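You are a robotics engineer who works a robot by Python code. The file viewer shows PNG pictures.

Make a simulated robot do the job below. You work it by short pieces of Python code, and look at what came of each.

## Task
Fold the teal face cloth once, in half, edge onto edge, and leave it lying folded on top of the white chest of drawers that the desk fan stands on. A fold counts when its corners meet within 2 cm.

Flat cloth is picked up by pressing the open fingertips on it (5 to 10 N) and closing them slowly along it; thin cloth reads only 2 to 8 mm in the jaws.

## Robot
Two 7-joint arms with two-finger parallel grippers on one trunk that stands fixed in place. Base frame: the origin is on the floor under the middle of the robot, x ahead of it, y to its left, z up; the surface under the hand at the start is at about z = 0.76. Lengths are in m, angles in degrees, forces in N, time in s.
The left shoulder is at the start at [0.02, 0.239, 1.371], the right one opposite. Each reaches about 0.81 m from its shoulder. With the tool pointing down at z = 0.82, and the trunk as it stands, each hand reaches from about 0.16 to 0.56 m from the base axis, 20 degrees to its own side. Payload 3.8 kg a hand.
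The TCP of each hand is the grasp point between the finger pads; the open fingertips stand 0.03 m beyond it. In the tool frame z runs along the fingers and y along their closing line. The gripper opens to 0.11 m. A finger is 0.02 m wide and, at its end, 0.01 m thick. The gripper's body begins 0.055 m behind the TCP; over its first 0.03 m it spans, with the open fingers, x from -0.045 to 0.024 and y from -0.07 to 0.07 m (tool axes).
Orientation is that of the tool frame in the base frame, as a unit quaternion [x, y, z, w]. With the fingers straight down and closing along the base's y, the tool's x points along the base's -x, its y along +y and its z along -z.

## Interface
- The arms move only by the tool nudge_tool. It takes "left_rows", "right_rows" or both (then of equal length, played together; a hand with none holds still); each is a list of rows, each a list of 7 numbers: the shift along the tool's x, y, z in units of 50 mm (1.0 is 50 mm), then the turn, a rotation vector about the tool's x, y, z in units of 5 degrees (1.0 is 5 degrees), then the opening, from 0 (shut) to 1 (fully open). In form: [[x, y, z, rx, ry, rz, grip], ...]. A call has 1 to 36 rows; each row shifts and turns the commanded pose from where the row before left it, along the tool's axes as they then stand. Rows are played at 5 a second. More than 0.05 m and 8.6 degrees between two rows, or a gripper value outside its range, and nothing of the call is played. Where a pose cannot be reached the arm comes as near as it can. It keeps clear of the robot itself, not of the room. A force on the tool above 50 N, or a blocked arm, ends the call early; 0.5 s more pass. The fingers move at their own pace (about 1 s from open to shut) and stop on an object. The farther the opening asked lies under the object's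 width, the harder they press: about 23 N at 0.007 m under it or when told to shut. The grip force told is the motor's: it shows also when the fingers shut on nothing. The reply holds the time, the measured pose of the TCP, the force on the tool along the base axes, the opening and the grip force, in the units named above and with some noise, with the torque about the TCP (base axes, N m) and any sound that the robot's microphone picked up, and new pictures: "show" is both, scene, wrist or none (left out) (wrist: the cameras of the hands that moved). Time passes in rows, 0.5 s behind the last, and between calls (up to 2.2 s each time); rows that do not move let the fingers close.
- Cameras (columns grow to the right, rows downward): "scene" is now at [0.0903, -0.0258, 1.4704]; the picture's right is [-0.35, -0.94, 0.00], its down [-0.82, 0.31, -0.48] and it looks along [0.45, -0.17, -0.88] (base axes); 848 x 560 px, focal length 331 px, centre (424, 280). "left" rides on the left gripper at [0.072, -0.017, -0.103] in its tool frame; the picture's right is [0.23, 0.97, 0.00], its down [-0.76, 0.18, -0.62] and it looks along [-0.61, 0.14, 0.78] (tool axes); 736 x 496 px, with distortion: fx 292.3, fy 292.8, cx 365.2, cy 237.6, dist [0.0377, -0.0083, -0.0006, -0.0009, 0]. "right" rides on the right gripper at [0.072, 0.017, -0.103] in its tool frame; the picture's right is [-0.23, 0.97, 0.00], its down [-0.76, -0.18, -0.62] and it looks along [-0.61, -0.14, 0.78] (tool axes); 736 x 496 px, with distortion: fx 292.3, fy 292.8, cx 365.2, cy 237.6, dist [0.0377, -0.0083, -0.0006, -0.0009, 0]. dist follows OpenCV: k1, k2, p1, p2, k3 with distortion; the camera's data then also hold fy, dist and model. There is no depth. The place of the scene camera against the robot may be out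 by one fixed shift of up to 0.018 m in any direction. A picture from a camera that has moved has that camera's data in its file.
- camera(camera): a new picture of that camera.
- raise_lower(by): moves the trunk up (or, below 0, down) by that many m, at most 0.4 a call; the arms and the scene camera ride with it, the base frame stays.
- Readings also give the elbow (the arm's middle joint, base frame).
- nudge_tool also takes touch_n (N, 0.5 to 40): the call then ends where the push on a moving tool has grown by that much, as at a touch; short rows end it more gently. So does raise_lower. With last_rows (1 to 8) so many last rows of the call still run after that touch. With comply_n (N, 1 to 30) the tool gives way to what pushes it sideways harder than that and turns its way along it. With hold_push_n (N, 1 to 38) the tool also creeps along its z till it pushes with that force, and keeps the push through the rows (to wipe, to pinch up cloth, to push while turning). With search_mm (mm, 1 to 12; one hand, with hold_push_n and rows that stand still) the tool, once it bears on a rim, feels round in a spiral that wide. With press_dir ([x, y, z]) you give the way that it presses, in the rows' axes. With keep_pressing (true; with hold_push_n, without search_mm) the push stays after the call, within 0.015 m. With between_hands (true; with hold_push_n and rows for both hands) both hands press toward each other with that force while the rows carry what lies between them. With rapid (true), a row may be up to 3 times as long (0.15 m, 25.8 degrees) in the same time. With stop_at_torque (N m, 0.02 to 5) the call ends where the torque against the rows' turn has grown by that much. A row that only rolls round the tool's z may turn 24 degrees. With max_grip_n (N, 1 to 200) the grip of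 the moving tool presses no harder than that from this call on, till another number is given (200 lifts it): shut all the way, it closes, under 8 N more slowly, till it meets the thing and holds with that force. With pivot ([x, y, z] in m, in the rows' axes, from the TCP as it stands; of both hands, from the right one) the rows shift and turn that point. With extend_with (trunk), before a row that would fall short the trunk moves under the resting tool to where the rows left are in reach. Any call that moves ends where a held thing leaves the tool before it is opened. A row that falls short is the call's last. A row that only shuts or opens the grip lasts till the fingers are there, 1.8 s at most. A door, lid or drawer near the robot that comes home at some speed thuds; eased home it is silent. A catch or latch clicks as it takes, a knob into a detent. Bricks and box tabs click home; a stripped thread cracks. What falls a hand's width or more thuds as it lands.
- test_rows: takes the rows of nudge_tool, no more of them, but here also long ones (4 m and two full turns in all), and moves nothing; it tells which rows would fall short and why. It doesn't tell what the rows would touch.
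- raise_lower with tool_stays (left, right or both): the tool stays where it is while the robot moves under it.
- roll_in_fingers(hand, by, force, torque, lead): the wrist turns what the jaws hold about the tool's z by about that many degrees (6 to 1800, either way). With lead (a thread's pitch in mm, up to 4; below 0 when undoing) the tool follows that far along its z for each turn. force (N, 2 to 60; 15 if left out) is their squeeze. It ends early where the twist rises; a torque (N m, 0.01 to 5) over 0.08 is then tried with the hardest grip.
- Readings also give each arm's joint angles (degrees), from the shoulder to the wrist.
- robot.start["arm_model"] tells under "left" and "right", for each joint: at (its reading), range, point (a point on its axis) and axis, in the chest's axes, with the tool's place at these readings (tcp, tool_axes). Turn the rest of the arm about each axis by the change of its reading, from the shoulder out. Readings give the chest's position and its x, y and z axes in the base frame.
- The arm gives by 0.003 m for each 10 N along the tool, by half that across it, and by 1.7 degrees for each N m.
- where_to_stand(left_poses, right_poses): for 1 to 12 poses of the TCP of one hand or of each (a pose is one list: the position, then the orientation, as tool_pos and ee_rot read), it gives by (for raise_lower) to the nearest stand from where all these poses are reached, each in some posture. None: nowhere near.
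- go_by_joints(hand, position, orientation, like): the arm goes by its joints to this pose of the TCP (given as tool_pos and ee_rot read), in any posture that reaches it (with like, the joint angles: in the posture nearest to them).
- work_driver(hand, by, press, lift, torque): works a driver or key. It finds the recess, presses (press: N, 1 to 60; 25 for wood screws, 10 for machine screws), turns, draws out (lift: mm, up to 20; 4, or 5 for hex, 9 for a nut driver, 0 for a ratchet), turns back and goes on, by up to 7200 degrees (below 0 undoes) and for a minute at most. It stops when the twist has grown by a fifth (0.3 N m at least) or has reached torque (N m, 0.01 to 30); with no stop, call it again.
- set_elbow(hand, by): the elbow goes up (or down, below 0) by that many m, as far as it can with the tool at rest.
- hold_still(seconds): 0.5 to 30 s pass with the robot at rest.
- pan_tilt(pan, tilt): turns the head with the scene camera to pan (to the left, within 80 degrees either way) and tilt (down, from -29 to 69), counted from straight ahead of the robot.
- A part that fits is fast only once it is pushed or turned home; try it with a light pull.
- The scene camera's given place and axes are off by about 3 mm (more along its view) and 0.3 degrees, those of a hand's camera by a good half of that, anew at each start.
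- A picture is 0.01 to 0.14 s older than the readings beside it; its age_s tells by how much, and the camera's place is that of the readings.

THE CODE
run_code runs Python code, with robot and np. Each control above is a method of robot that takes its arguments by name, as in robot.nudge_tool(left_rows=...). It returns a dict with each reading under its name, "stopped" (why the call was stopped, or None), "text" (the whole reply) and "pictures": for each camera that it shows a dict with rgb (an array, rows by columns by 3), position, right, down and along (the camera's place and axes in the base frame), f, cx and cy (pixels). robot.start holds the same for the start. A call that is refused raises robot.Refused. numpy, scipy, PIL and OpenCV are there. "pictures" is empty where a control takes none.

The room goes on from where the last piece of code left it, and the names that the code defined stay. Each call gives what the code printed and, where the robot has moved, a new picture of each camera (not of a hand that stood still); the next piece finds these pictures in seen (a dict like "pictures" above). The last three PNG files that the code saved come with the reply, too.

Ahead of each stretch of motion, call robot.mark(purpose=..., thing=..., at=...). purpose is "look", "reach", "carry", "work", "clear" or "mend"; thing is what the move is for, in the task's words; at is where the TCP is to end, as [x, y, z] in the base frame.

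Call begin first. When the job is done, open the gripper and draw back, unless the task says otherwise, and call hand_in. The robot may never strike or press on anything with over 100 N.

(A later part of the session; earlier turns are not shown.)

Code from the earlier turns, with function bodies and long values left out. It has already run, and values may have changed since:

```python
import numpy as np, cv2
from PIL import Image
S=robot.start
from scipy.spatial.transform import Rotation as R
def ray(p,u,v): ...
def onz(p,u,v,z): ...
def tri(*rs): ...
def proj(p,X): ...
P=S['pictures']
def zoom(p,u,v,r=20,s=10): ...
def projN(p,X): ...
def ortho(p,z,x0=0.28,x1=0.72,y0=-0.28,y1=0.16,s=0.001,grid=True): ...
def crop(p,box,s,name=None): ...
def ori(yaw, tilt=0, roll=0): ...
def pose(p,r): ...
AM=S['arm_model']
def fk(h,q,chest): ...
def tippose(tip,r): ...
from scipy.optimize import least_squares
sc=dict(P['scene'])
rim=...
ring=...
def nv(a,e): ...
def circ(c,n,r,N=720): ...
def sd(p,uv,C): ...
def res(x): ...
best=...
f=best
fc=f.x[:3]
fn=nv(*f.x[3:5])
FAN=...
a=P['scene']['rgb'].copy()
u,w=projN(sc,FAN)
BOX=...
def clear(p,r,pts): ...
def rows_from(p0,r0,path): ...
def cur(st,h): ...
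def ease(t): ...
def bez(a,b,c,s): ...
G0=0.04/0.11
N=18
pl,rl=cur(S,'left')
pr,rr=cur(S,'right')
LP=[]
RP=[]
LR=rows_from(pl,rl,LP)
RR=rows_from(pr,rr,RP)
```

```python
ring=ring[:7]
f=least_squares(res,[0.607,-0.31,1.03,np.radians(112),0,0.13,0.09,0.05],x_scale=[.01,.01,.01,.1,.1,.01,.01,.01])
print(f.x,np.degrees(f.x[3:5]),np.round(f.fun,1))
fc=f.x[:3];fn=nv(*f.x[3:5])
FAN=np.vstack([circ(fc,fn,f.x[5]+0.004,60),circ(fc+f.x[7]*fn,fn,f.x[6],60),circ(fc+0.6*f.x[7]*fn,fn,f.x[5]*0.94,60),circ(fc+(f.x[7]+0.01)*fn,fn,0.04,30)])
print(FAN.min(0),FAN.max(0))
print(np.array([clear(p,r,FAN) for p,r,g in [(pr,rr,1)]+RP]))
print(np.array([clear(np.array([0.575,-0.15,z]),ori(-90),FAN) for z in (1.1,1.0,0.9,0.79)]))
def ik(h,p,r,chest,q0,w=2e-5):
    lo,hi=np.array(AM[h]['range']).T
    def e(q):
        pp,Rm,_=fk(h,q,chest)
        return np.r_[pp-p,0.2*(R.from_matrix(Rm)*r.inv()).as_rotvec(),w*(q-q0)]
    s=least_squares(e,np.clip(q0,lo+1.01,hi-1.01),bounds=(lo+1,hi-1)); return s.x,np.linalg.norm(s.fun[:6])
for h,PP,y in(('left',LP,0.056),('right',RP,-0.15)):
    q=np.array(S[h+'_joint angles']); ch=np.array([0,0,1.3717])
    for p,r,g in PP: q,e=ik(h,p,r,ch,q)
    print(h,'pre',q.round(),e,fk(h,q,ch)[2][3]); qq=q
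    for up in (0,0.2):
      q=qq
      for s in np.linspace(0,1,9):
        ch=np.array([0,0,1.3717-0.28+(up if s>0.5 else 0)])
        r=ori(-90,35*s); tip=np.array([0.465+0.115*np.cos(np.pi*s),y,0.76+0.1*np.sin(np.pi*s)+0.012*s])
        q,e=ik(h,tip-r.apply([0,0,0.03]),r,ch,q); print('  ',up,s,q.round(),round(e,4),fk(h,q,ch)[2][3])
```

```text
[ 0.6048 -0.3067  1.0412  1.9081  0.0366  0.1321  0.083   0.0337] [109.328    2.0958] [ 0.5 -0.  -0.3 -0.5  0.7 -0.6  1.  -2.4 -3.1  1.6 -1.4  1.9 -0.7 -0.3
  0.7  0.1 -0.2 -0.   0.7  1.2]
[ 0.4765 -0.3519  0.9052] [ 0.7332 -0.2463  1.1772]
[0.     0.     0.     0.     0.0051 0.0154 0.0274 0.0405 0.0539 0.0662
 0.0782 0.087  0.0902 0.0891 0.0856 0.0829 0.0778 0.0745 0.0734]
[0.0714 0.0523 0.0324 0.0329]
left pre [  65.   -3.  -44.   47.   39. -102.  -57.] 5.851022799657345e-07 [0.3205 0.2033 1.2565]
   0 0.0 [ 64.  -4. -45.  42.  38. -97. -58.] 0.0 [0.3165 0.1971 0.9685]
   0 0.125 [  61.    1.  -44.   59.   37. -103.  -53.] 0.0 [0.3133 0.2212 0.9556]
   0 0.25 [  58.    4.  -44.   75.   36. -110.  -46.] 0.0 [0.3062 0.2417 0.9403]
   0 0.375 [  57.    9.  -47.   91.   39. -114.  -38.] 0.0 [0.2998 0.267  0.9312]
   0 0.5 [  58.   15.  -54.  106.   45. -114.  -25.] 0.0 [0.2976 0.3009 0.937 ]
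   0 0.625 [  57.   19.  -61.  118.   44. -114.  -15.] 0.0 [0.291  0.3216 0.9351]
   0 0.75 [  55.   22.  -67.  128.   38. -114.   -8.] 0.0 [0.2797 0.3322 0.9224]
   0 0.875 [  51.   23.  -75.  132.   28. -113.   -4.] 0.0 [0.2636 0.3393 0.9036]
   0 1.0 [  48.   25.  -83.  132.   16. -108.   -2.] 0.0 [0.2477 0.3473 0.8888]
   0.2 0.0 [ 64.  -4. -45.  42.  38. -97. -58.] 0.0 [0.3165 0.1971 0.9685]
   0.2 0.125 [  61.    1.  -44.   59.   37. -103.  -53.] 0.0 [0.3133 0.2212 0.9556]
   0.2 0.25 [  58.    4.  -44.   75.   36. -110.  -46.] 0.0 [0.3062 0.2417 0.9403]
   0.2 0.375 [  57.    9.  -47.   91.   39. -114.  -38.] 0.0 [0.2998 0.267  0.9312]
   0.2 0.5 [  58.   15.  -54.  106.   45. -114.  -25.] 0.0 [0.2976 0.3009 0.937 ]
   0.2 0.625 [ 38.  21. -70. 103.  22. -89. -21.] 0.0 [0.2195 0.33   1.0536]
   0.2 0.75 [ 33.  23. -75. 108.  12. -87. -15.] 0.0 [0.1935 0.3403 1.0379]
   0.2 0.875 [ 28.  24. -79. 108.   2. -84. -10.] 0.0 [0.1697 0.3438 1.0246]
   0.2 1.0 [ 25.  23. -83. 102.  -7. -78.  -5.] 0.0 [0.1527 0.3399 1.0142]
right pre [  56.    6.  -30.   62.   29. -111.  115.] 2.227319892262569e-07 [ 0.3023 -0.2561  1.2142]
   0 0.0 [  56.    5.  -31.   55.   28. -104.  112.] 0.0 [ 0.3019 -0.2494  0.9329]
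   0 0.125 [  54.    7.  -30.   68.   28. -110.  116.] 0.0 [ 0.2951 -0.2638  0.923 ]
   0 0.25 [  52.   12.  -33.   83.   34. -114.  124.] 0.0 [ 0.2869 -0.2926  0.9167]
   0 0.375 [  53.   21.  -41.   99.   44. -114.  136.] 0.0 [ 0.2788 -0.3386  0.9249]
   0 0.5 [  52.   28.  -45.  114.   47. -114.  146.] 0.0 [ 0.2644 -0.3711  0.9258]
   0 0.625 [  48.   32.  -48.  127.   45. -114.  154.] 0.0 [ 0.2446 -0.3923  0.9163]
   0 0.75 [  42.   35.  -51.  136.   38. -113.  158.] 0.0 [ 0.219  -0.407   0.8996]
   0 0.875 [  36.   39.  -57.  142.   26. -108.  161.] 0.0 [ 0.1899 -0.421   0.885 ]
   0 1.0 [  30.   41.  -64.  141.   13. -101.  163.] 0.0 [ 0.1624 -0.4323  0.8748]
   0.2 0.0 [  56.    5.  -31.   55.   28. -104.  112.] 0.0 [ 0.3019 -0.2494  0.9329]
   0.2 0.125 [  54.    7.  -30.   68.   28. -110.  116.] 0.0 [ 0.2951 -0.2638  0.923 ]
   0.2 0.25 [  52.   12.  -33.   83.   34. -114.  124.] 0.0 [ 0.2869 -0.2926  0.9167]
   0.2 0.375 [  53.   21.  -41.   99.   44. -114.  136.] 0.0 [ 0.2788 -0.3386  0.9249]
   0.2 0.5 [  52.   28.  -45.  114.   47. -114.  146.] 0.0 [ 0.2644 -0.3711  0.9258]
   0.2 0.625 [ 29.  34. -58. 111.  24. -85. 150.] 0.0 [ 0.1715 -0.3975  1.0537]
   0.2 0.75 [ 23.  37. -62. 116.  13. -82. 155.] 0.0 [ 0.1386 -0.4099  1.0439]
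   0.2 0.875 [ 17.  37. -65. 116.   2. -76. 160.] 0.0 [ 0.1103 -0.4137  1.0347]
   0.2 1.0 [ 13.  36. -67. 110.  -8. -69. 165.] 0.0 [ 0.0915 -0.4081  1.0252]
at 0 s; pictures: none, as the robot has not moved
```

```python
N=18; LP=[];RP=[]
for i in range(1,N+1):
    s=ease(i/N); t=np.clip((i-3)/(N-3),0,1); sy=0.5*t+0.5*ease(t)
    LP.append((pl+(np.array([0.578,0.056,1.105])-pl)*s,ori(-90*s),1+(G0-1)*s))
    RP.append((bez(pr,(0.42,-0.165,1.06),(0.57,-0.148,1.105),s),ori(-90*sy),1+(G0-1)*s))
LR=rows_from(pl,rl,LP);RR=rows_from(pr,rr,RP)
t=robot.test_rows(left_rows=LR,right_rows=RR)['text'];print(t)
if 'every row is in reach' in t:
    robot.mark(purpose='reach',thing='teal face cloth',at=[0.578,0.056,0.79])
    st=robot.nudge_tool(left_rows=LR,right_rows=RR); print(st['text'])
```

```text
every row is in reach
clock: 4.2
left_tool_pos: [0.5805, 0.0561, 1.1062]
left_ee_rot: [0.706, 0.709, -0.001, -0.001]
left_force: [0.7, 0.0, 0.2]
left_torque: [-0.01, 0.0, -0.01]
left_finger_gap: 0.0389
left_gripper_force: 0.1
left_joint angles: [64.7, -3.8, -40.7, 46.4, 35.7, -102.6, -57.8]
left_elbow: [0.3202, 0.197, 1.2517]
right_tool_pos: [0.5716, -0.1481, 1.1048]
right_ee_rot: [0.708, 0.706, -0.002, 0.001]
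right_force: [-0.2, 0.6, -0.2]
right_torque: [0.01, -0.04, 0.0]
right_finger_gap: 0.0391
right_gripper_force: 0.0
right_joint angles: [62.6, 12.9, -47.8, 61.5, 48.4, -104.1, 123.1]
right_elbow: [0.3145, -0.288, 1.2427]
left joints allow a turn about the tool's z of: [120.0, -250.0]
right joints allow a turn about the tool's z of: [80.0, -300.0]
trunk travel left (down, up): [-0.468, 0.102]
chest position: [-0.0004, -0.0002, 1.3718]
chest axes: [[1.0, 0.0, -0.0001], [0.0, 1.0, 0.0], [0.0001, 0.0, 1.0]]
head pan, tilt: [-20.4, 61.2]
at 4 s; pictures: scene, right, left
```

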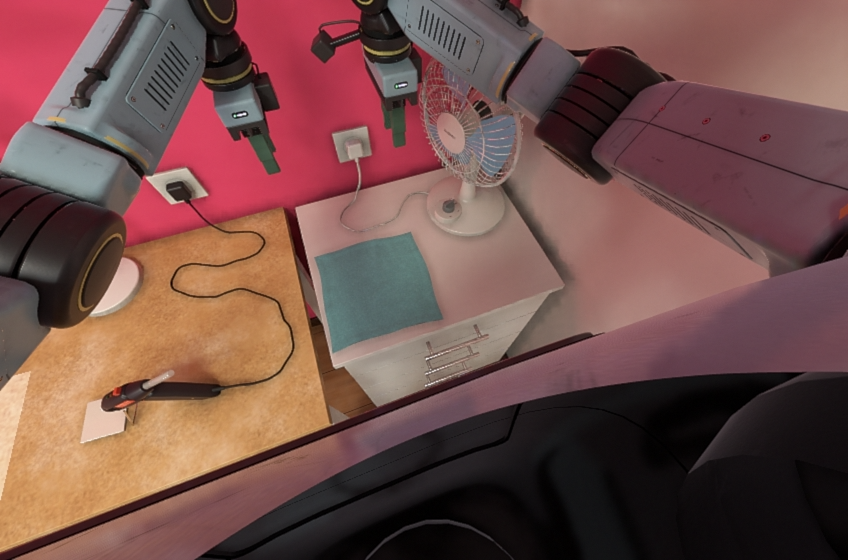

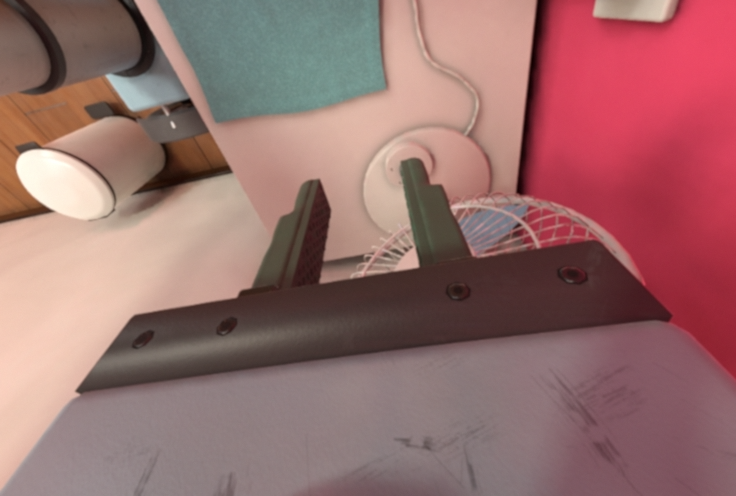

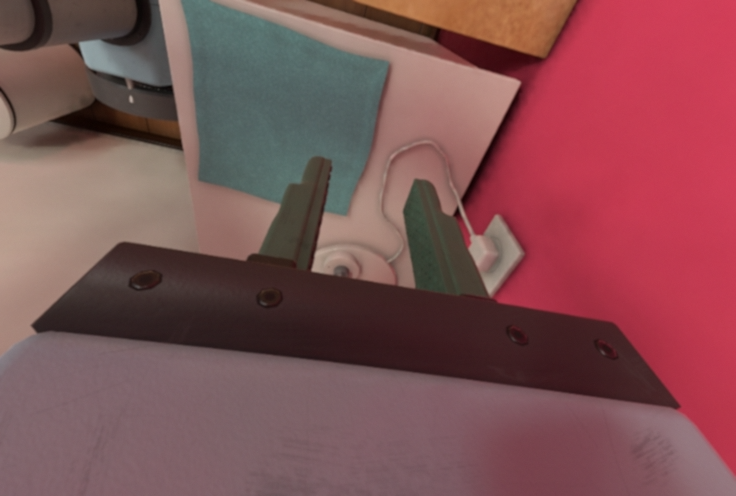

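```python
P1=dict(seen)
obs={'FL':[(P['right'],651.5,139),(P1['left'],388.5,61.5)],
'FR':[(P['right'],447,177),(P1['left'],346.5,214),(P1['right'],385.5,88.5)],
'NR':[(P['left'],86,12.5),(P1['left'],198,180),(P1['right'],215.5,122.5)],
'NL':[(P['left'],385,102.5)]}
for k,l in obs.items():
    print(k,tri(*[ray(*o) for o in l]) if len(l)>1 else '',[onz(*o,0.763) for o in l])
rim2=rim+[(sc,u) for u in [(521,140),(519,120),(515,165)]]+[(P1['right'],u) for u in [(500,195),(560,206),(610,240),(640,280)]]
ring2=ring+[(sc,u) for u in [(481,128),(482,152)]]+[(P1['right'],u) for u in [(480,207),(520,218),(539,245),(400,231)]]
rim,ring=rim2,ring2
f=least_squares(res,f.x,x_scale=[.01,.01,.01,.1,.1,.01,.01,.01],loss='soft_l1')
print(f.x,np.degrees(f.x[3:5]),np.round(f.fun,1))
fc=f.x[:3];fn=nv(*f.x[3:5])
FAN=np.vstack([circ(fc,fn,f.x[5]+0.004,60),circ(fc+f.x[7]*fn,fn,f.x[6],60),circ(fc+0.6*f.x[7]*fn,fn,f.x[5]*0.9,60),circ(fc+(f.x[7]+0.01)*fn,fn,0.04,30)])
print(FAN.min(0),FAN.max(0))
def segd(a,b,pts):
    t=np.clip((pts-a)@(b-a)/((b-a)@(b-a)),0,1); return np.linalg.norm(pts-a-t[:,None]*(b-a),axis=1).min()
for dz in (0,0.1,0.2,0.25,0.28,0.32):
    p,_,J=fk('right',st['right_joint angles'],np.array([0,0,1.3717-dz])); print(dz,clear(p,ori(-90),FAN),segd(J[3],J[5],FAN))
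a=P1['scene']['rgb'].copy(); b=P1['right']['rgb'].copy()
for im,p in((a,sc),(b,P1['right'])):
    u,w=projN(p,FAN)
    for i in range(len(u)): cv2.circle(im,(int(round(u[i])),int(round(w[i]))),1 if im is b else 0,(0,255,0),-1)
Image.fromarray(a).crop((360,20,560,250)).resize((800,920)).save('a.png');Image.fromarray(b).save('b.png')
Image.fromarray(np.hstack([ortho(P1[c],0.763) for c in('scene','left','right')])).save('o.png')
```

```text
FL (array([0.6038, 0.0762, 0.7619]), [np.float64(0.0021259857586701384), np.float64(0.0021259857586701635)]) [array([0.6011, 0.0759, 0.763 ]), array([0.6056, 0.0753, 0.763 ])]
FR (array([ 0.5946, -0.1734,  0.7608]), [np.float64(0.00038340429729051724), np.float64(0.0031157510575647277), np.float64(0.0032943567290852293)]) [array([ 0.5936, -0.1741,  0.763 ]), array([ 0.5975, -0.1715,  0.763 ]), array([ 0.5913, -0.173 ,  0.763 ])]
NR (array([ 0.3413, -0.164 ,  0.7634]), [np.float64(0.0035334820828574805), np.float64(0.002951074149283632), np.float64(0.0023206777481839403)]) [array([ 0.3399, -0.168 ,  0.763 ]), array([ 0.3444, -0.1627,  0.763 ]), array([ 0.3404, -0.1618,  0.763 ])]
NL  [array([0.3475, 0.0846, 0.763 ])]
[ 0.6166 -0.3141  1.0281  1.9555  0.1027  0.1341  0.0856  0.042 ] [112.043    5.8845] [ 2.4 -0.4  2.3  0.8 -0.  -1.4  0.5 -4.2 -5.8  1.1 -0.9  0.2  1.1 -0.2
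  1.   1.6  1.  -1.3 -0.9  0.4 -0.8 -2.  -4.2 -5.2  0.1  0.2 -0.9 -1.1
  0.8  4.5 -0.2  0.  -1.7]
[ 0.4885 -0.3675  0.8908] [ 0.7445 -0.2423  1.1654]
0 0.08733418163024634 0.20198125186208615
0.1 0.05730809917985542 0.1485049755923338
0.2 0.03486396210172391 0.11795740998522311
0.25 0.03208075438457915 0.11115827702381731
0.28 0.03119590030642504 0.11002745830325639
0.32 0.031093421082958348 0.11321738708900524
at 4 s; pictures: a.png, b.png, o.png
```

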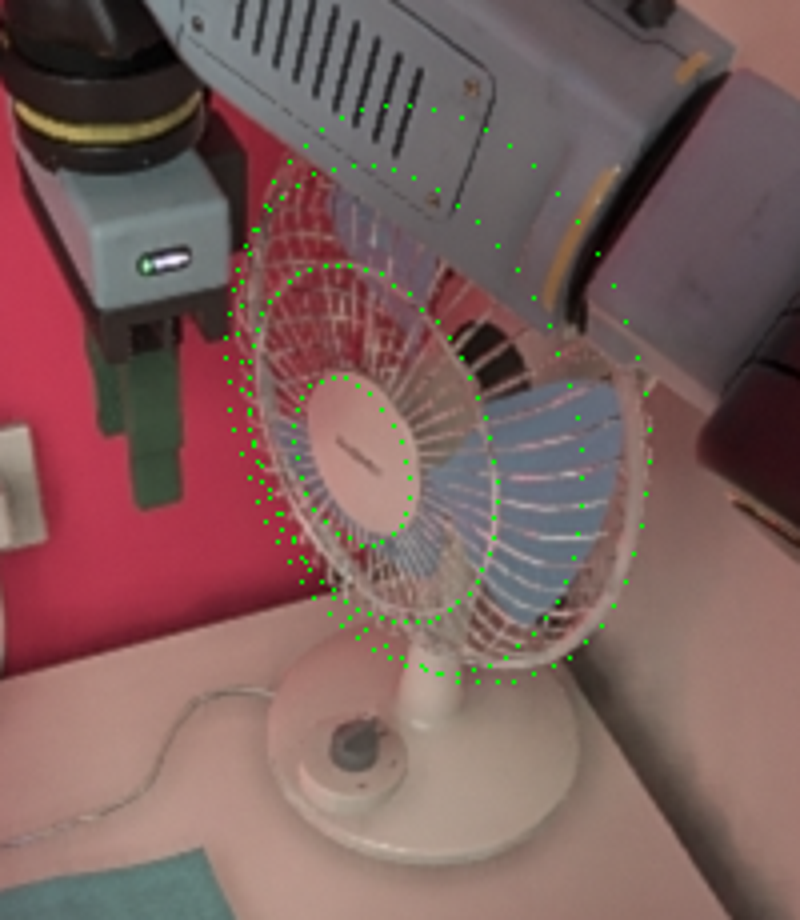

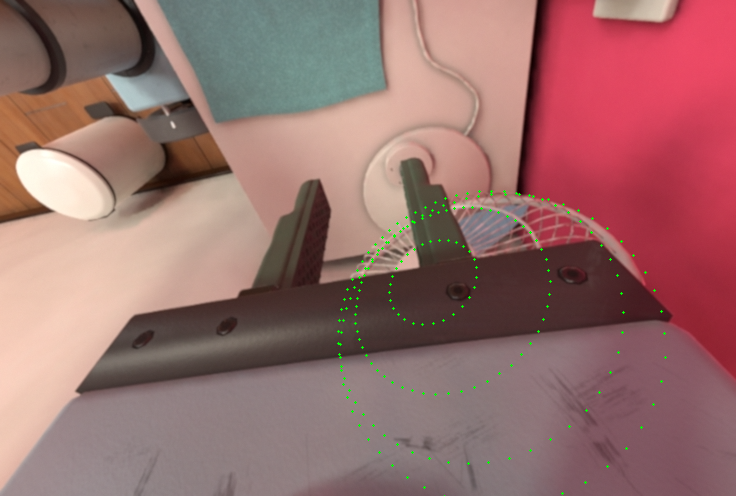

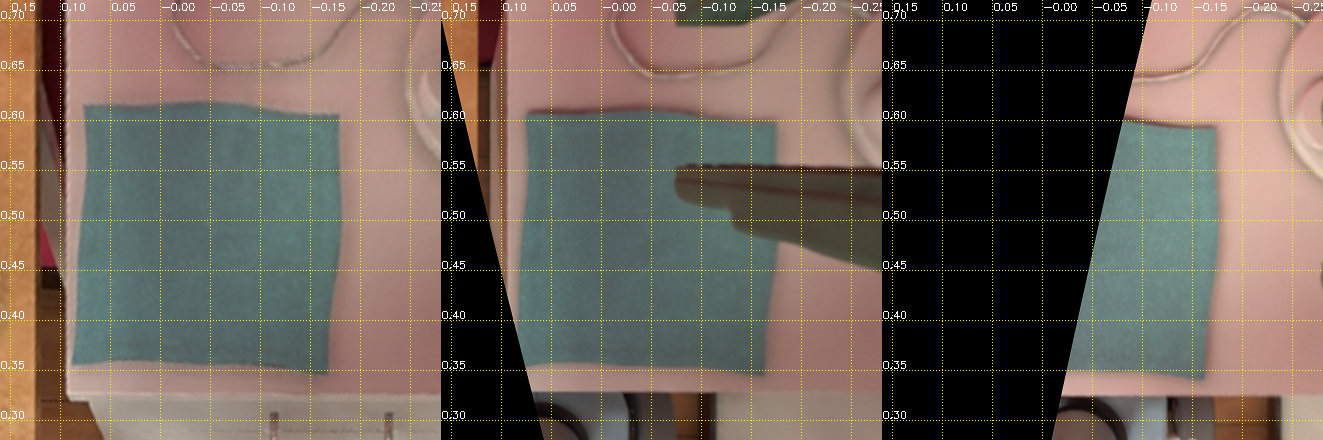

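```python
robot.mark(purpose='reach',thing='teal face cloth',at=[0.58,0.056,0.79])
st=robot.raise_lower(by=-0.285); print(st['text'])
```

```text
clock: 8.3
left_tool_pos: [0.5782, 0.0565, 0.8205]
left_ee_rot: [0.705, 0.709, -0.001, -0.001]
left_force: [0.7, -1.2, 0.0]
left_torque: [-0.02, -0.02, 0.01]
left_finger_gap: 0.0389
left_gripper_force: 0.1
left_joint angles: [64.6, -3.7, -40.6, 46.6, 35.7, -102.7, -57.7]
left_elbow: [0.3213, 0.1987, 0.9707]
right_tool_pos: [0.5714, -0.1488, 0.8199]
right_ee_rot: [0.707, 0.707, -0.002, 0.001]
right_force: [0.5, 0.1, 0.6]
right_torque: [0.01, -0.02, -0.02]
right_finger_gap: 0.0391
right_gripper_force: 0.0
right_joint angles: [62.9, 13.1, -48.7, 61.4, 49.2, -103.8, 123.3]
right_elbow: [0.3147, -0.289, 0.9589]
trunk travel left (down, up): [-0.183, 0.387]
chest position: [-0.0001, 0.0008, 1.0871]
chest axes: [[1.0, 0.0, -0.0001], [0.0, 1.0, 0.0], [0.0001, 0.0, 1.0]]
head pan, tilt: [-20.4, 61.2]
at 8 s; pictures: scene, right, left
```

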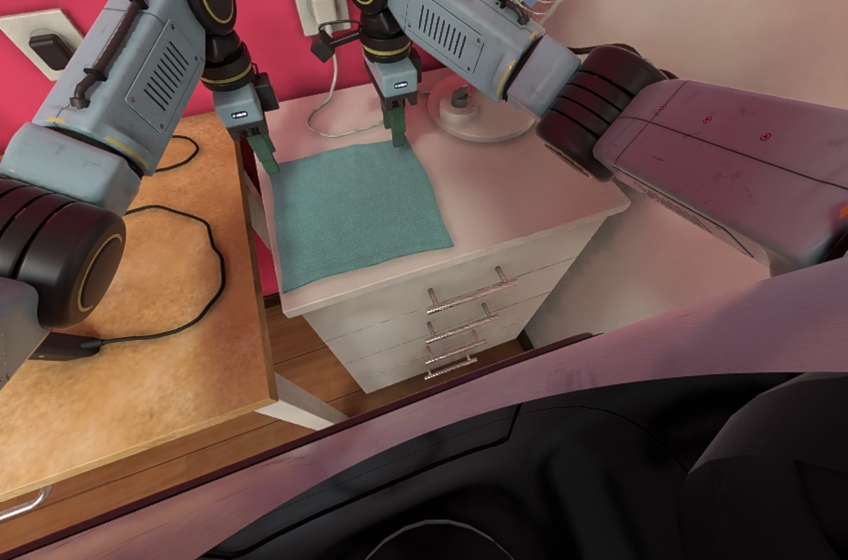

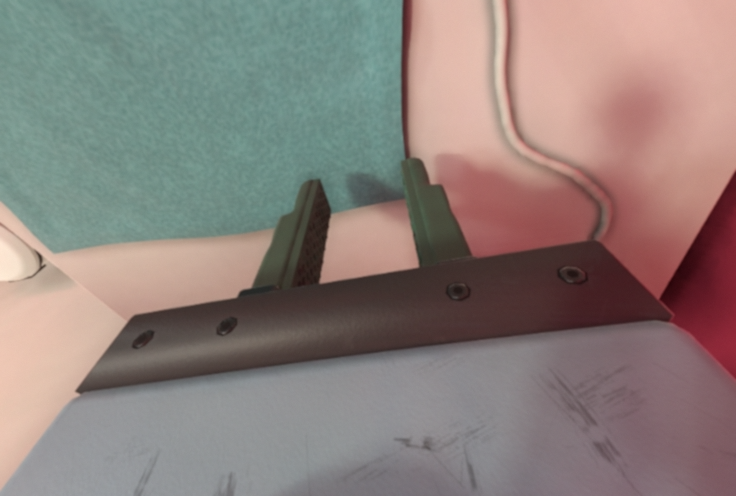

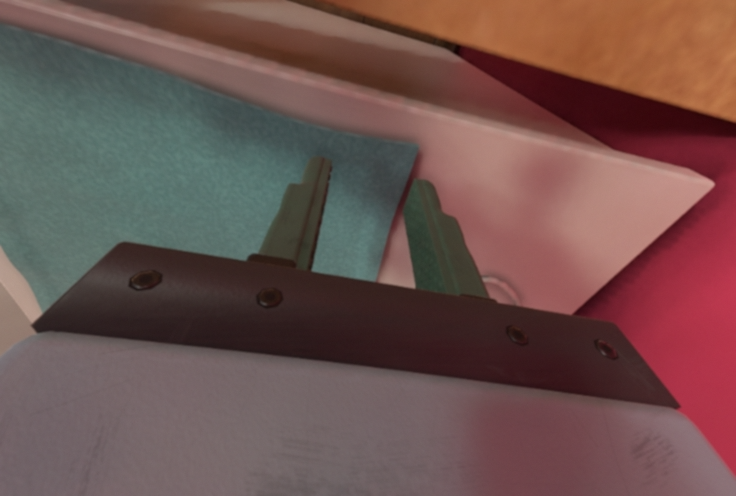

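```python
P2=dict(seen)
print('FL',tri(ray(P2['left'],417.5,145),ray(P1['left'],388.5,61.5),ray(P['right'],651.5,139)),onz(P2['left'],417.5,145,0.763))
print('NR scene',tri(ray(P2['scene'],453.5,246),ray(P1['scene'],442.5,318.7)),'NL',tri(ray(P2['scene'],283,292),ray(P1['scene'],332.3,353)))
print('NR right',onz(P2['right'],54,252,0.763))
ims=[]
for h,yc in(('left',0.056),('right',-0.149)):
    s=0.00025;x1=0.66;y1=yc+0.08
    a=ortho(P2[h],0.763,0.50,x1,yc-0.08,y1,s)
    p,r=cur(st,h)
    for sg in(-1,1):
        c=[p+r.apply([dx,sg*(0.0195+dy),0.03]) for dx,dy in((-.01,0),(.01,0),(.01,.01),(-.01,.01))]
        cv2.polylines(a,[np.array([[(y1-q[1])/s,(x1-q[0])/s] for q in c],np.int32)],True,(255,0,0),1)
        print(h,[proj(P2[h],q).round() for q in c])
    ims.append(a[:640,:640])
Image.fromarray(np.hstack(ims)).save('o.png')
Image.fromarray(np.hstack([crop(P2['left'],(270,110,470,260),4),crop(P2['right'],(270,110,470,260),4)])).save('a.png')
```

```text
FL (array([0.604 , 0.0753, 0.7633]), [np.float64(0.0015095191197165637), np.float64(0.0016351856826175484), np.float64(0.0028613124107351715)]) [0.6052 0.074  0.763 ]
NR scene (array([ 0.3388, -0.1635,  0.7803]), [np.float64(0.0011914776815557598), np.float64(0.0011914776815557045)]) NL (array([0.3486, 0.0847, 0.7808]), [np.float64(0.0009130103942908815), np.float64(0.0009130103942908217)])
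NR right [ 0.34  -0.163  0.763]
left [array([323., 195.]), array([329., 160.]), array([308., 155.]), array([304., 191.])]
left [array([394., 209.]), array([405., 176.]), array([424., 180.]), array([411., 213.])]
right [array([338., 213.]), array([327., 180.]), array([308., 184.]), array([321., 216.])]
right [array([409., 199.]), array([403., 164.]), array([424., 159.]), array([428., 195.])]
at 8 s; pictures: o.png, a.png
```

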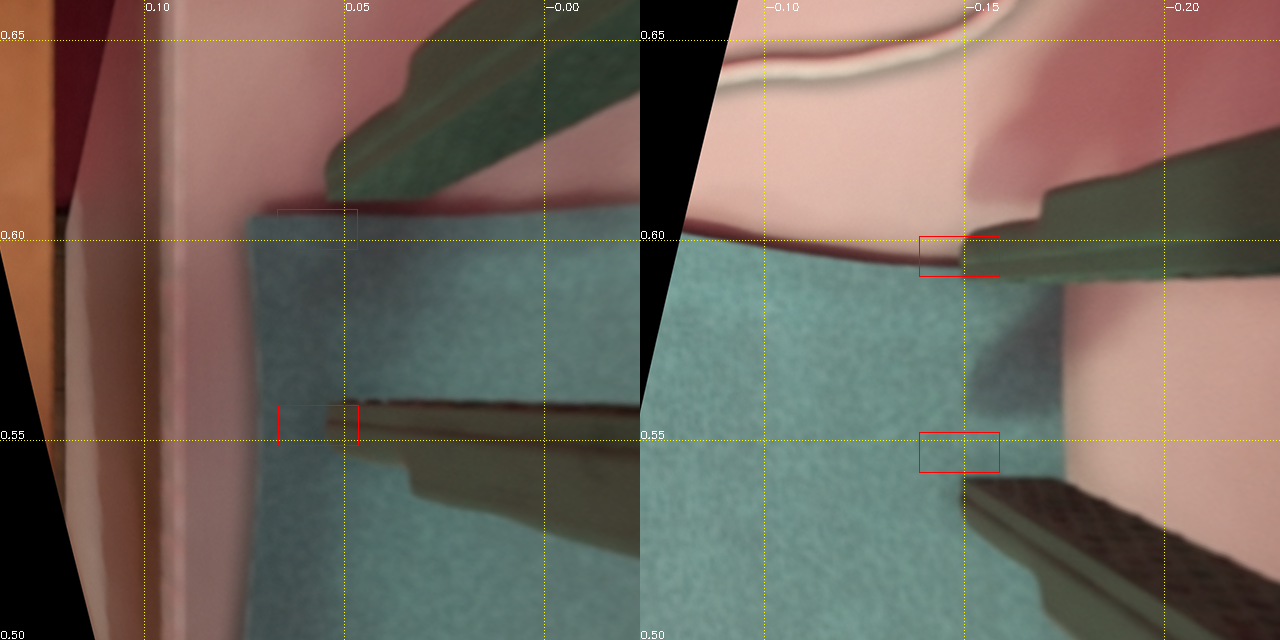

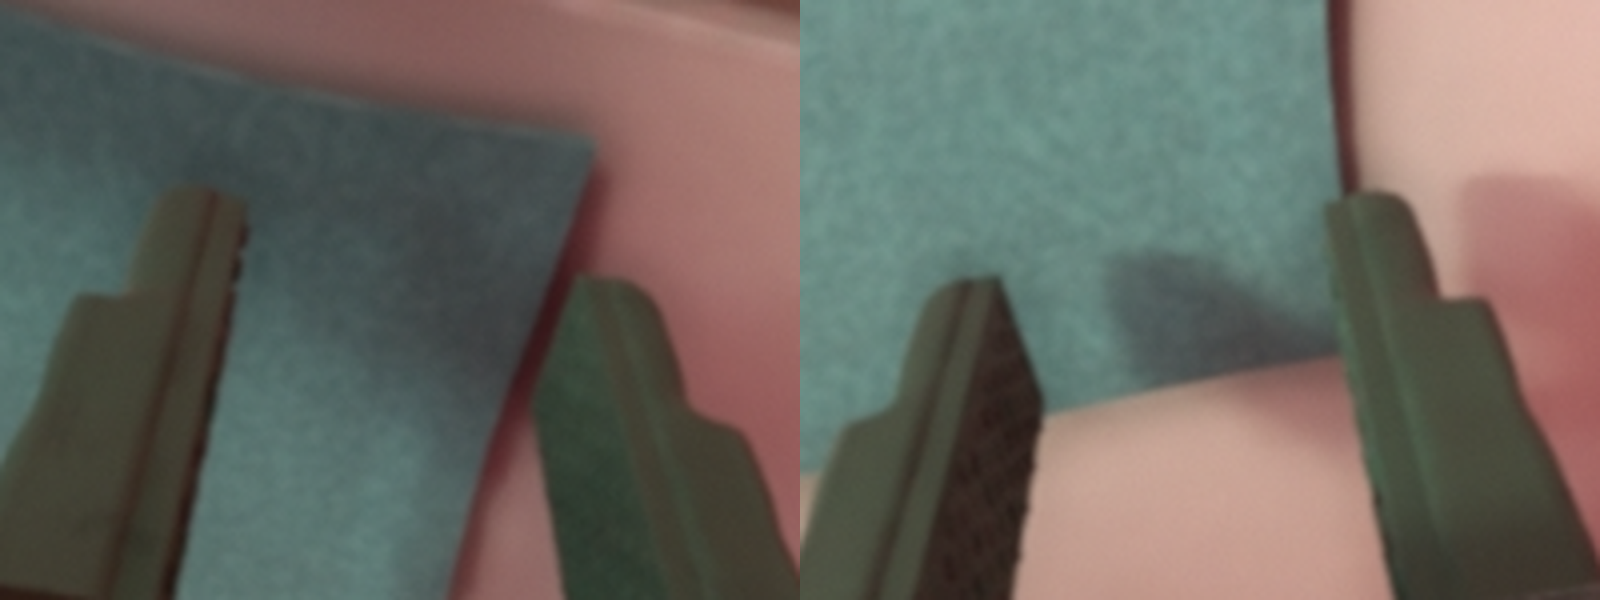

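```python
def line(p0,r0,p1,r1,g0,g1,N,e=ease):
    d=(r0.inv()*r1).as_rotvec()
    return [(np.array(p0)+(np.array(p1)-np.array(p0))*e(i/N),r0*R.from_rotvec(d*e(i/N)),g0+(g1-g0)*i/N) for i in range(1,N+1)]
lin=lambda t:t
rows={}
for h,xy in(('left',(0.5795,0.054)),('right',(0.5665,-0.153))):
    p,r=cur(st,h)
    path=line(p,r,(*xy,0.802),ori(-90),G0,G0,4,lin)+line((*xy,0.802),ori(-90),(*xy,0.788),ori(-90),G0,G0,7,lin)
    rows[h+'_rows']=rows_from(p,r,path)
robot.mark(purpose='reach',thing='teal face cloth',at=[0.5795,0.054,0.792])
st=robot.nudge_tool(**rows,touch_n=3); print(st['text'])
```

```text
clock: 10.8
left_tool_pos: [0.5807, 0.054, 0.7934]
left_ee_rot: [0.708, 0.706, 0.002, -0.003]
left_force: [0.1, 0.4, 1.2]
left_torque: [-0.01, -0.01, 0.01]
left_finger_gap: 0.0389
left_gripper_force: 0.0
left_joint angles: [63.8, -4.9, -41.6, 42.2, 34.7, -98.5, -59.3]
left_elbow: [0.3153, 0.1903, 0.9637]
right_tool_pos: [0.5664, -0.1529, 0.7939]
right_ee_rot: [0.707, 0.707, 0.004, -0.001]
right_force: [1.3, 0.1, 2.1]
right_torque: [0.03, 0.0, 0.01]
right_finger_gap: 0.0391
right_gripper_force: 0.1
right_joint angles: [60.0, 14.0, -48.6, 62.3, 48.3, -101.3, 122.9]
right_elbow: [0.3061, -0.2931, 0.946]
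left joints allow a turn about the tool's z of: [120.0, -250.0]
right joints allow a turn about the tool's z of: [80.0, -300.0]
trunk travel left (down, up): [-0.183, 0.387]
chest position: [-0.0004, 0.0008, 1.087]
chest axes: [[1.0, 0.0, 0.0002], [0.0, 1.0, 0.0], [-0.0002, 0.0, 1.0]]
head pan, tilt: [-20.4, 61.2]
stopped in row 10 (left hand): the force on the tool changed by as much as was asked; the commanded pose now lies on the row's line, as far along as the tool got
at 11 s; pictures: scene, right, left
```

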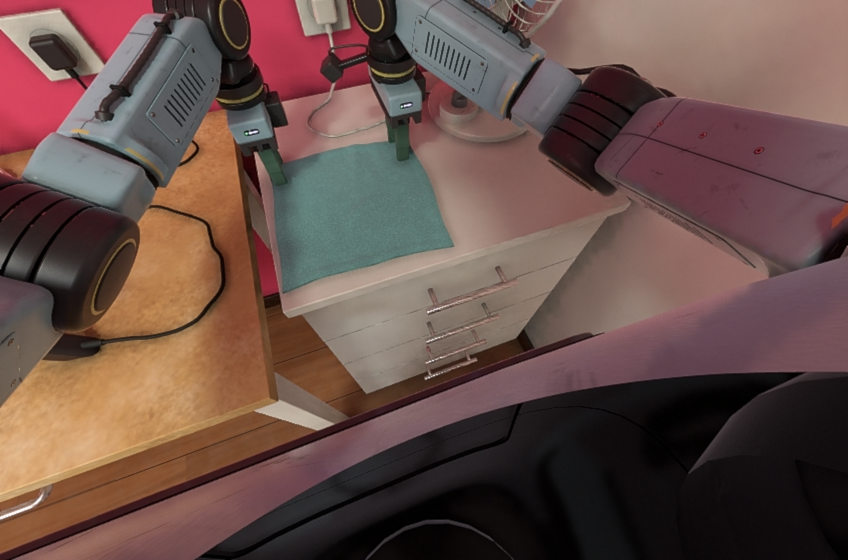

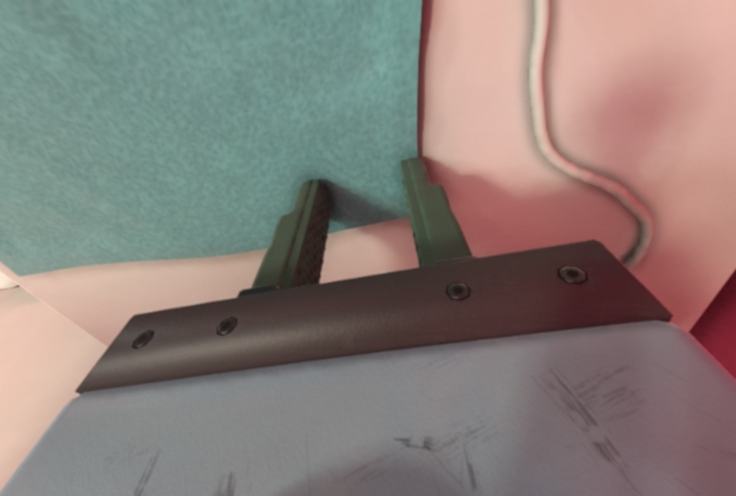

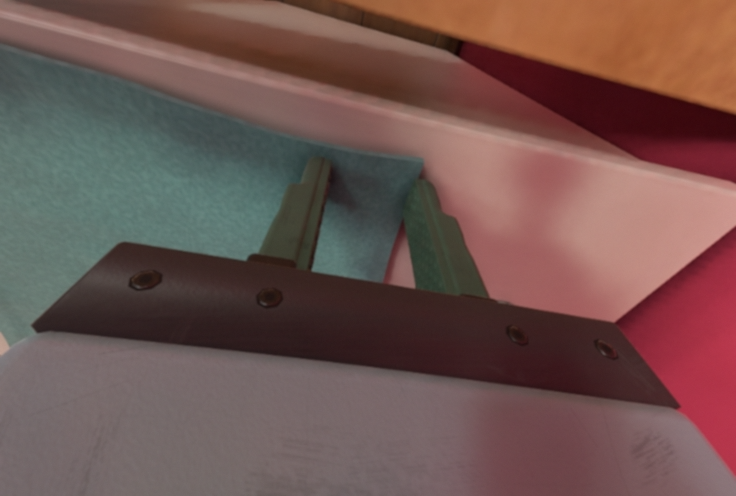

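```python
rw=[[0,0,0,0,0,0,G0]]*4+[[0,0,0,0,0,0,g/0.11] for g in (0.035,0.031,0.027,0.023,0.019,0.015,0.011,0.006,0.0,0.0)]
robot.mark(purpose='reach',thing='teal face cloth',at=[0.58,0.054,0.793])
st=robot.nudge_tool(left_rows=rw,right_rows=rw,hold_push_n=7,show='both'); print(st['text'])
def both(Pp,name='a.png',box=(250,90,490,290),s=3):
    Image.fromarray(np.hstack([crop(Pp['left'],box,s),crop(Pp['right'],box,s)])).save(name)
both(st['pictures'])
```

```text
clock: 19.8
left_tool_pos: [0.5797, 0.0542, 0.7935]
left_ee_rot: [0.708, 0.706, 0.002, 0.002]
left_force: [-1.2, -0.8, 7.6]
left_mean force: [-0.84, -0.2, 6.83]
left_torque: [-0.01, 0.06, 0.0]
left_finger_gap: 0.0091
left_gripper_force: 9.8
left_joint angles: [63.4, -4.7, -41.5, 43.0, 34.6, -98.2, -59.1]
left_elbow: [0.3159, 0.1911, 0.9637]
right_tool_pos: [0.5655, -0.1522, 0.7938]
right_ee_rot: [0.706, 0.708, 0.006, 0.001]
right_force: [1.2, 1.1, 6.4]
right_mean force: [0.23, 0.52, 6.59]
right_torque: [0.01, -0.04, 0.01]
right_finger_gap: 0.008
right_gripper_force: 10.0
right_joint angles: [59.7, 14.0, -48.5, 62.5, 48.1, -100.9, 122.8]
right_elbow: [0.306, -0.2922, 0.9433]
left joints allow a turn about the tool's z of: [120.0, -250.0]
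right joints allow a turn about the tool's z of: [80.0, -300.0]
trunk travel left (down, up): [-0.183, 0.387]
chest position: [-0.0, 0.0002, 1.087]
chest axes: [[1.0, 0.0, 0.001], [0.0, 1.0, -0.0001], [-0.001, 0.0001, 1.0]]
head pan, tilt: [-20.4, 61.2]
at 20 s; pictures: scene, right, left, a.png
```

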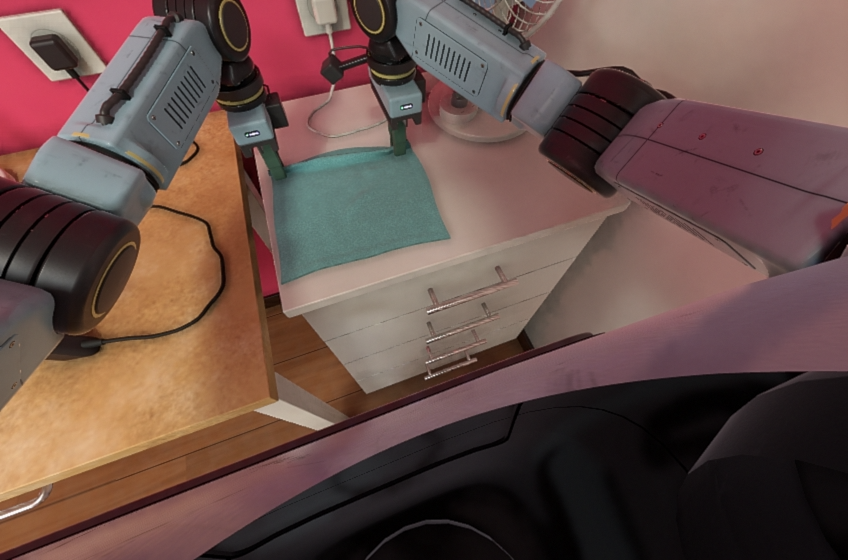

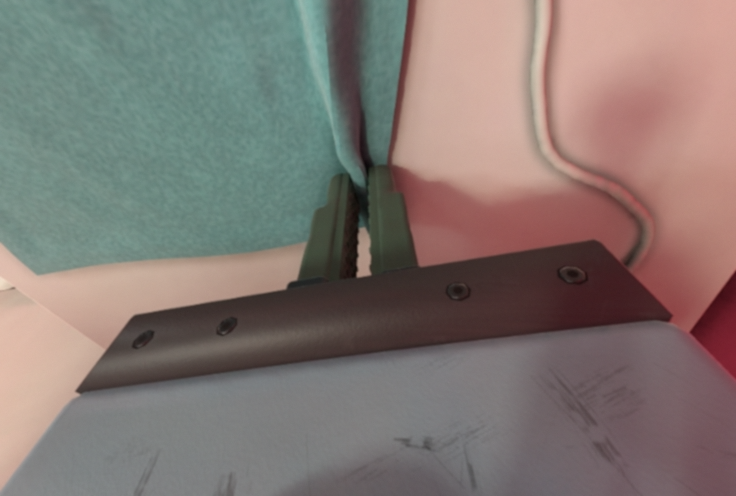

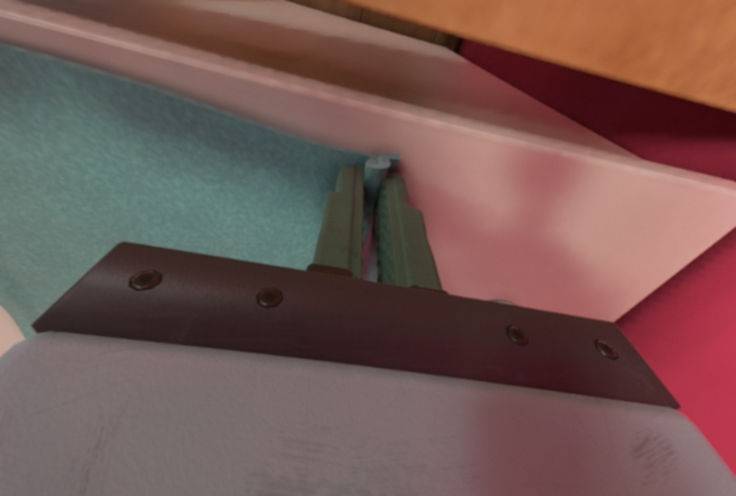

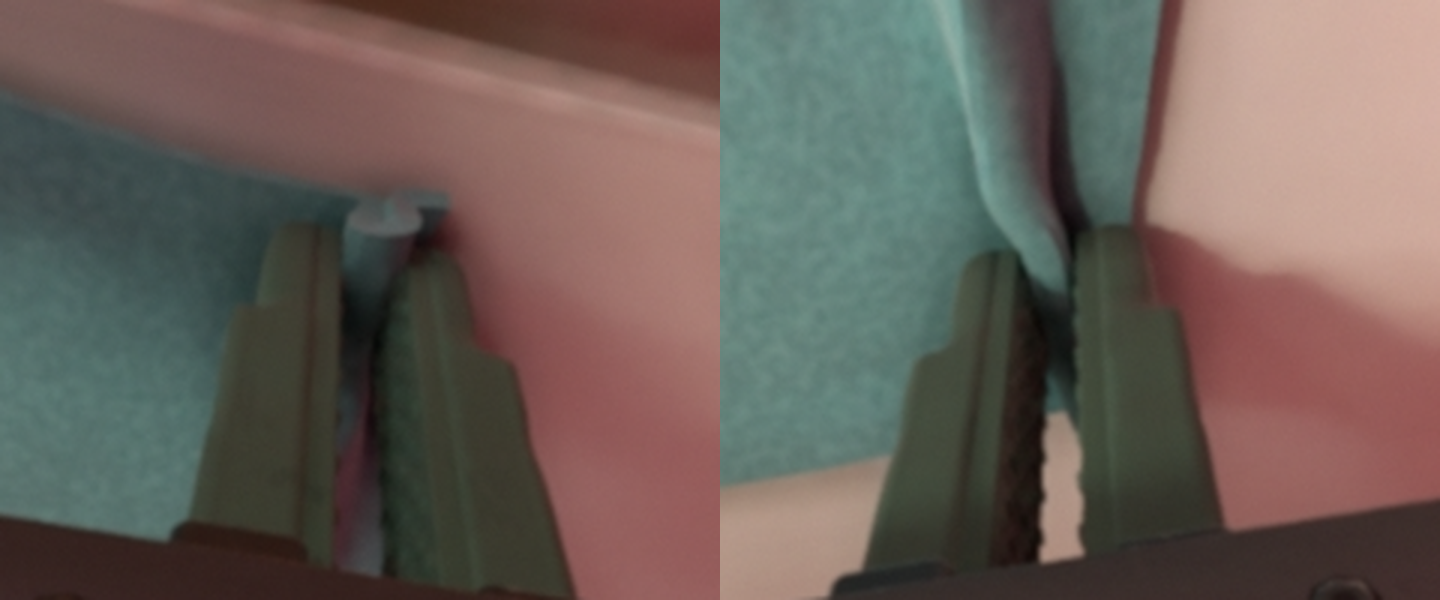

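```python
P3=dict(seen)
def fix(p): q=dict(p); q['position']=np.array(p['position'])+np.array([0.0003,0,-0.0175]); return q
print('NR',onz(P3['right'],37,275,0.763),onz(fix(P3['scene']),449.7,238.7,0.763),'NL',onz(fix(P3['scene']),281.3,283,0.763))
print('back wall: socket',tri(ray(fix(P1['scene']),371,155),ray(fix(P2['scene']),353,33)))
o,d=ray(fix(P['scene']),521,2); print([o+d*(x-o[0])/d[0] for x in (0.79,0.80,0.81)])
print('skirting',onz(P1['right'],0,222,0.07),onz(P1['right'],225,173,0.07),onz(fix(P3['scene']),530,340,0.07))
def arc(h,s,xe,tilt,H=0.075,ze=0.022):
    a={'left':np.array([0.5797,0.0542]),'right':np.array([0.5655,-0.1522])}[h]
    b=np.array(xe[h]); u=0.5*s+0.5*(1-np.cos(np.pi*s))/2
    xy=a+(b-a)*u; z=0.7637+ze*u+(H-ze/2)*4*u*(1-u)
    return np.r_[xy,z],ori(-90,tilt*s)
XE={'left':(0.408,0.063),'right':(0.399,-0.143)}
for h in('left','right'):
  for up in (0,0.1,0.2,0.28):
    q=np.array(st[h+'_joint angles']); print(h,up)
    for s in np.linspace(0,1,9):
        ch=np.array([0,0,1.087+(up if s>=0.5 else 0)]); tip,r=arc(h,s,XE,45)
        q,e=ik(h,tip-r.apply([0,0,0.03]),r,ch,q)
        if s in(0.25,0.5,0.75,1): print('  ',s,q.round(),round(e,4),fk(h,q,ch)[2][3],fk(h,q,ch)[2][5])
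rows={}
for h in('left','right'):
    path=[]
    for s in np.linspace(0,1,21)[1:]:
        tip,r=arc(h,s,XE,45); path.append((tip-r.apply([0,0,0.03]),r,0))
    rows[h+'_rows']=rows_from(*cur(st,h),path)
t=robot.test_rows(**rows); print({k:v for k,v in t.items() if k!='pictures'})
```

```text
NR [ 0.3536 -0.1642  0.763 ] [ 0.3519 -0.1643  0.763 ] NL [0.3639 0.0841 0.763 ]
back wall: socket (array([ 0.8078, -0.1458,  0.8432]), [np.float64(0.0028236958451519673), np.float64(0.002823695845151985)])
[array([ 0.79  , -0.4966,  1.1351]), array([ 0.8   , -0.5034,  1.1305]), array([ 0.81  , -0.5101,  1.126 ])]
skirting [-1.247  -0.4898  0.07  ] [-0.1186 -0.4901  0.07  ] [ 0.309  -0.4962  0.07  ]
left 0
   0.25 [  54.    4.  -42.   78.   31. -108.  -48.] 0.0 [0.2942 0.2403 0.9149] [0.5027 0.056  1.0245]
   0.5 [  47.    9.  -44.  103.   25. -113.  -39.] 0.0 [0.2694 0.2696 0.8829] [0.4096 0.0587 1.0419]
   0.75 [  38.   15.  -52.  121.   14. -111.  -33.] 0.0 [0.2302 0.3    0.8485] [0.3197 0.0613 1.0049]
   1.0 [  30.   21.  -63.  128.   -4. -103.  -26.] 0.0 [0.1868 0.3308 0.8252] [0.2524 0.0631 0.9412]
left 0.1
   0.25 [  54.    4.  -42.   78.   31. -108.  -48.] 0.0 [0.2942 0.2403 0.9149] [0.5027 0.056  1.0245]
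   0.5 [ 38.  12. -49.  98.  20. -99. -40.] 0.0 [0.2342 0.2819 0.948 ] [0.4096 0.0587 1.0419]
   0.75 [ 29.  18. -56. 113.   5. -95. -32.] 0.0 [0.1849 0.314  0.9187] [0.3197 0.0613 1.0049]
   1.0 [ 20.  22. -64. 116. -13. -85. -23.] 0.0 [0.1378 0.3364 0.9016] [0.2524 0.0631 0.9412]
left 0.2
   0.25 [  54.    4.  -42.   78.   31. -108.  -48.] 0.0 [0.2942 0.2403 0.9149] [0.5027 0.056  1.0245]
   0.5 [ 33.  11. -53.  86.  15. -83. -40.] 0.0 [0.2079 0.279  1.0264] [0.4096 0.0587 1.0419]
   0.75 [ 22.  17. -58.  99.  -1. -78. -30.] 0.0 [0.1526 0.3093 1.0002] [0.3197 0.0613 1.0049]
   1.0 [ 14.  19. -64.  98. -22. -68. -18.] 0.0 [0.1063 0.3202 0.9857] [0.2524 0.0631 0.9412]
left 0.28
   0.25 [  54.    4.  -42.   78.   31. -108.  -48.] 0.0 [0.2942 0.2403 0.9149] [0.5027 0.056  1.0245]
   0.5 [ 30.   8. -55.  71.  12. -69. -40.] 0.0 [0.1968 0.2616 1.0968] [0.4096 0.0587 1.0419]
   0.75 [ 19.  14. -59.  83.  -6. -64. -27.] 0.0 [0.1382 0.2899 1.07  ] [0.3197 0.0613 1.0049]
   1.0 [ 11.  14. -62.  79. -30. -55. -11.] 0.0 [0.0948 0.2898 1.0562] [0.2524 0.0631 0.9412]
right 0
   0.25 [  54.   22.  -47.   90.   45. -105.  134.] 0.0 [ 0.2808 -0.3394  0.9238] [ 0.4896 -0.1504  1.0245]
   0.5 [  48.   28.  -46.  113.   40. -108.  144.] 0.0 [ 0.2535 -0.3716  0.9063] [ 0.3981 -0.1476  1.0419]
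   0.75 [  39.   34.  -51.  130.   26. -105.  152.] 0.0 [ 0.2116 -0.3986  0.8808] [ 0.3098 -0.1448  1.0049]
   1.0 [ 29.  39. -61. 137.   3. -96. 158.] 0.0 [ 0.1634 -0.4195  0.8599] [ 0.2434 -0.143   0.9413]
right 0.1
   0.25 [  54.   22.  -47.   90.   45. -105.  134.] 0.0 [ 0.2808 -0.3394  0.9238] [ 0.4896 -0.1504  1.0245]
   0.5 [ 39.  29. -51. 107.  31. -94. 143.] 0.0 [ 0.2192 -0.377   0.9725] [ 0.3981 -0.1476  1.042 ]
   0.75 [ 29.  35. -56. 122.  14. -89. 152.] 0.0 [ 0.1691 -0.4033  0.9514] [ 0.3098 -0.1448  1.0049]
   1.0 [ 19.  38. -63. 124.  -9. -80. 160.] 0.0 [ 0.1199 -0.4153  0.9347] [ 0.2434 -0.143   0.9413]
right 0.2
   0.25 [  54.   22.  -47.   90.   45. -105.  134.] 0.0 [ 0.2808 -0.3394  0.9238] [ 0.4896 -0.1504  1.0245]
   0.5 [ 33.  28. -56.  96.  24. -79. 142.] 0.0 [ 0.1951 -0.3672  1.0469] [ 0.3981 -0.1476  1.042 ]
   0.75 [ 22.  32. -59. 107.   5. -74. 153.] 0.0 [ 0.1402 -0.3902  1.0274] [ 0.3098 -0.1448  1.0049]
   1.0 [ 12.  33. -63. 106. -18. -64. 165.] 0.0 [ 0.0921 -0.3914  1.0108] [ 0.2434 -0.143   0.9413]
right 0.28
   0.25 [  54.   22.  -47.   90.   45. -105.  134.] 0.0 [ 0.2808 -0.3394  0.9238] [ 0.4896 -0.1504  1.0245]
   0.5 [ 30.  24. -59.  82.  20. -66. 141.] 0.0 [ 0.1847 -0.346   1.1098] [ 0.3981 -0.1476  1.042 ]
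   0.75 [ 18.  28. -60.  92.  -1. -61. 154.] 0.0 [ 0.1264 -0.3657  1.0889] [ 0.3098 -0.1448  1.0049]
   1.0 [  9.  26. -61.  87. -27. -51. 170.] 0.0 [ 0.0791 -0.3564  1.0713] [ 0.2434 -0.143   0.9413]
{'stopped': None, 'text': 'every row is in reach', 'every row is in reach': ''}
at 20 s; pictures: scene
```

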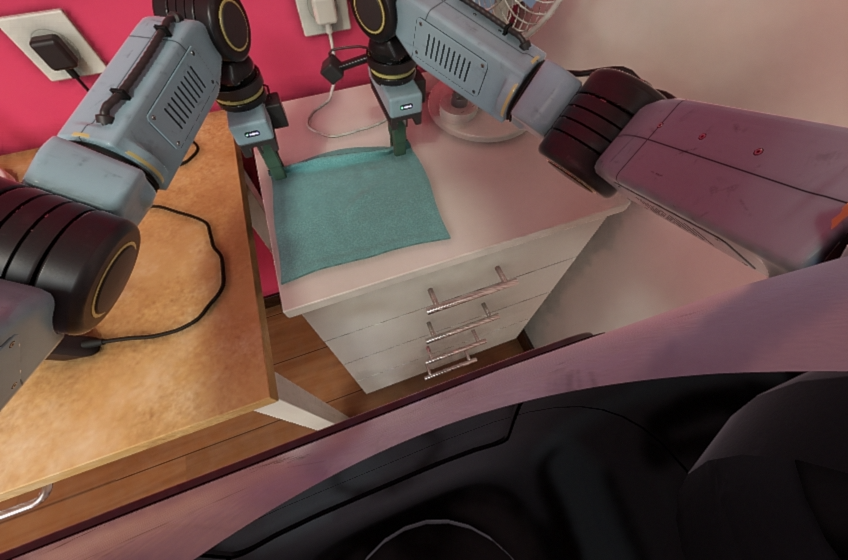

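```python
XE={'left':(0.408,0.0635),'right':(0.397,-0.1425)}
rows={};CMD={}
for h in('left','right'):
    path=[]
    for i in range(1,15):
        t=i/14; s=0.5*(0.4*t+0.6*ease(t))
        tip,r=arc(h,s,XE,45,H=0.08); path.append((tip-r.apply([0,0,0.03]),r,0))
    p,r=cur(st,h); p=p-np.array([0,0,0.002])
    rows[h+'_rows']=rows_from(p,ori(-90),path); CMD[h]=path[-1]
robot.mark(purpose='work',thing='teal face cloth',at=[float(v) for v in CMD['left'][0]])
st=robot.nudge_tool(**rows,show='both'); print(st['text']); print([c[0] for c in CMD.values()])
both(st['pictures'])
```

```text
clock: 23.1
left_tool_pos: [0.4842, 0.0597, 0.8696]
left_ee_rot: [0.695, 0.692, 0.14, 0.137]
left_force: [0.7, 0.0, -0.1]
left_torque: [-0.01, -0.01, 0.02]
left_finger_gap: 0.0083
left_gripper_force: 8.8
left_joint angles: [52.6, 13.8, -51.4, 103.3, 33.6, -110.1, -32.6]
left_elbow: [0.2838, 0.2925, 0.9113]
right_tool_pos: [0.4694, -0.1483, 0.8684]
right_ee_rot: [0.693, 0.694, 0.139, 0.136]
right_force: [0.3, 0.0, -0.6]
right_torque: [0.01, 0.04, 0.01]
right_finger_gap: 0.0074
right_gripper_force: 8.3
right_joint angles: [48.0, 28.0, -45.7, 113.5, 39.7, -108.3, 143.8]
right_elbow: [0.2546, -0.3729, 0.9029]
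left joints allow a turn about the tool's z of: [160.0, -210.0]
right joints allow a turn about the tool's z of: [40.0, -340.0]
trunk travel left (down, up): [-0.183, 0.387]
chest position: [-0.0, -0.0003, 1.0882]
chest axes: [[1.0, 0.0, 0.0], [0.0, 1.0, 0.0001], [0.0, -0.0001, 1.0]]
head pan, tilt: [-20.4, 61.2]
[array([0.4824, 0.0588, 0.8714]), array([ 0.4698, -0.1473,  0.8714])]
at 23 s; pictures: scene, right, left, a.png
```

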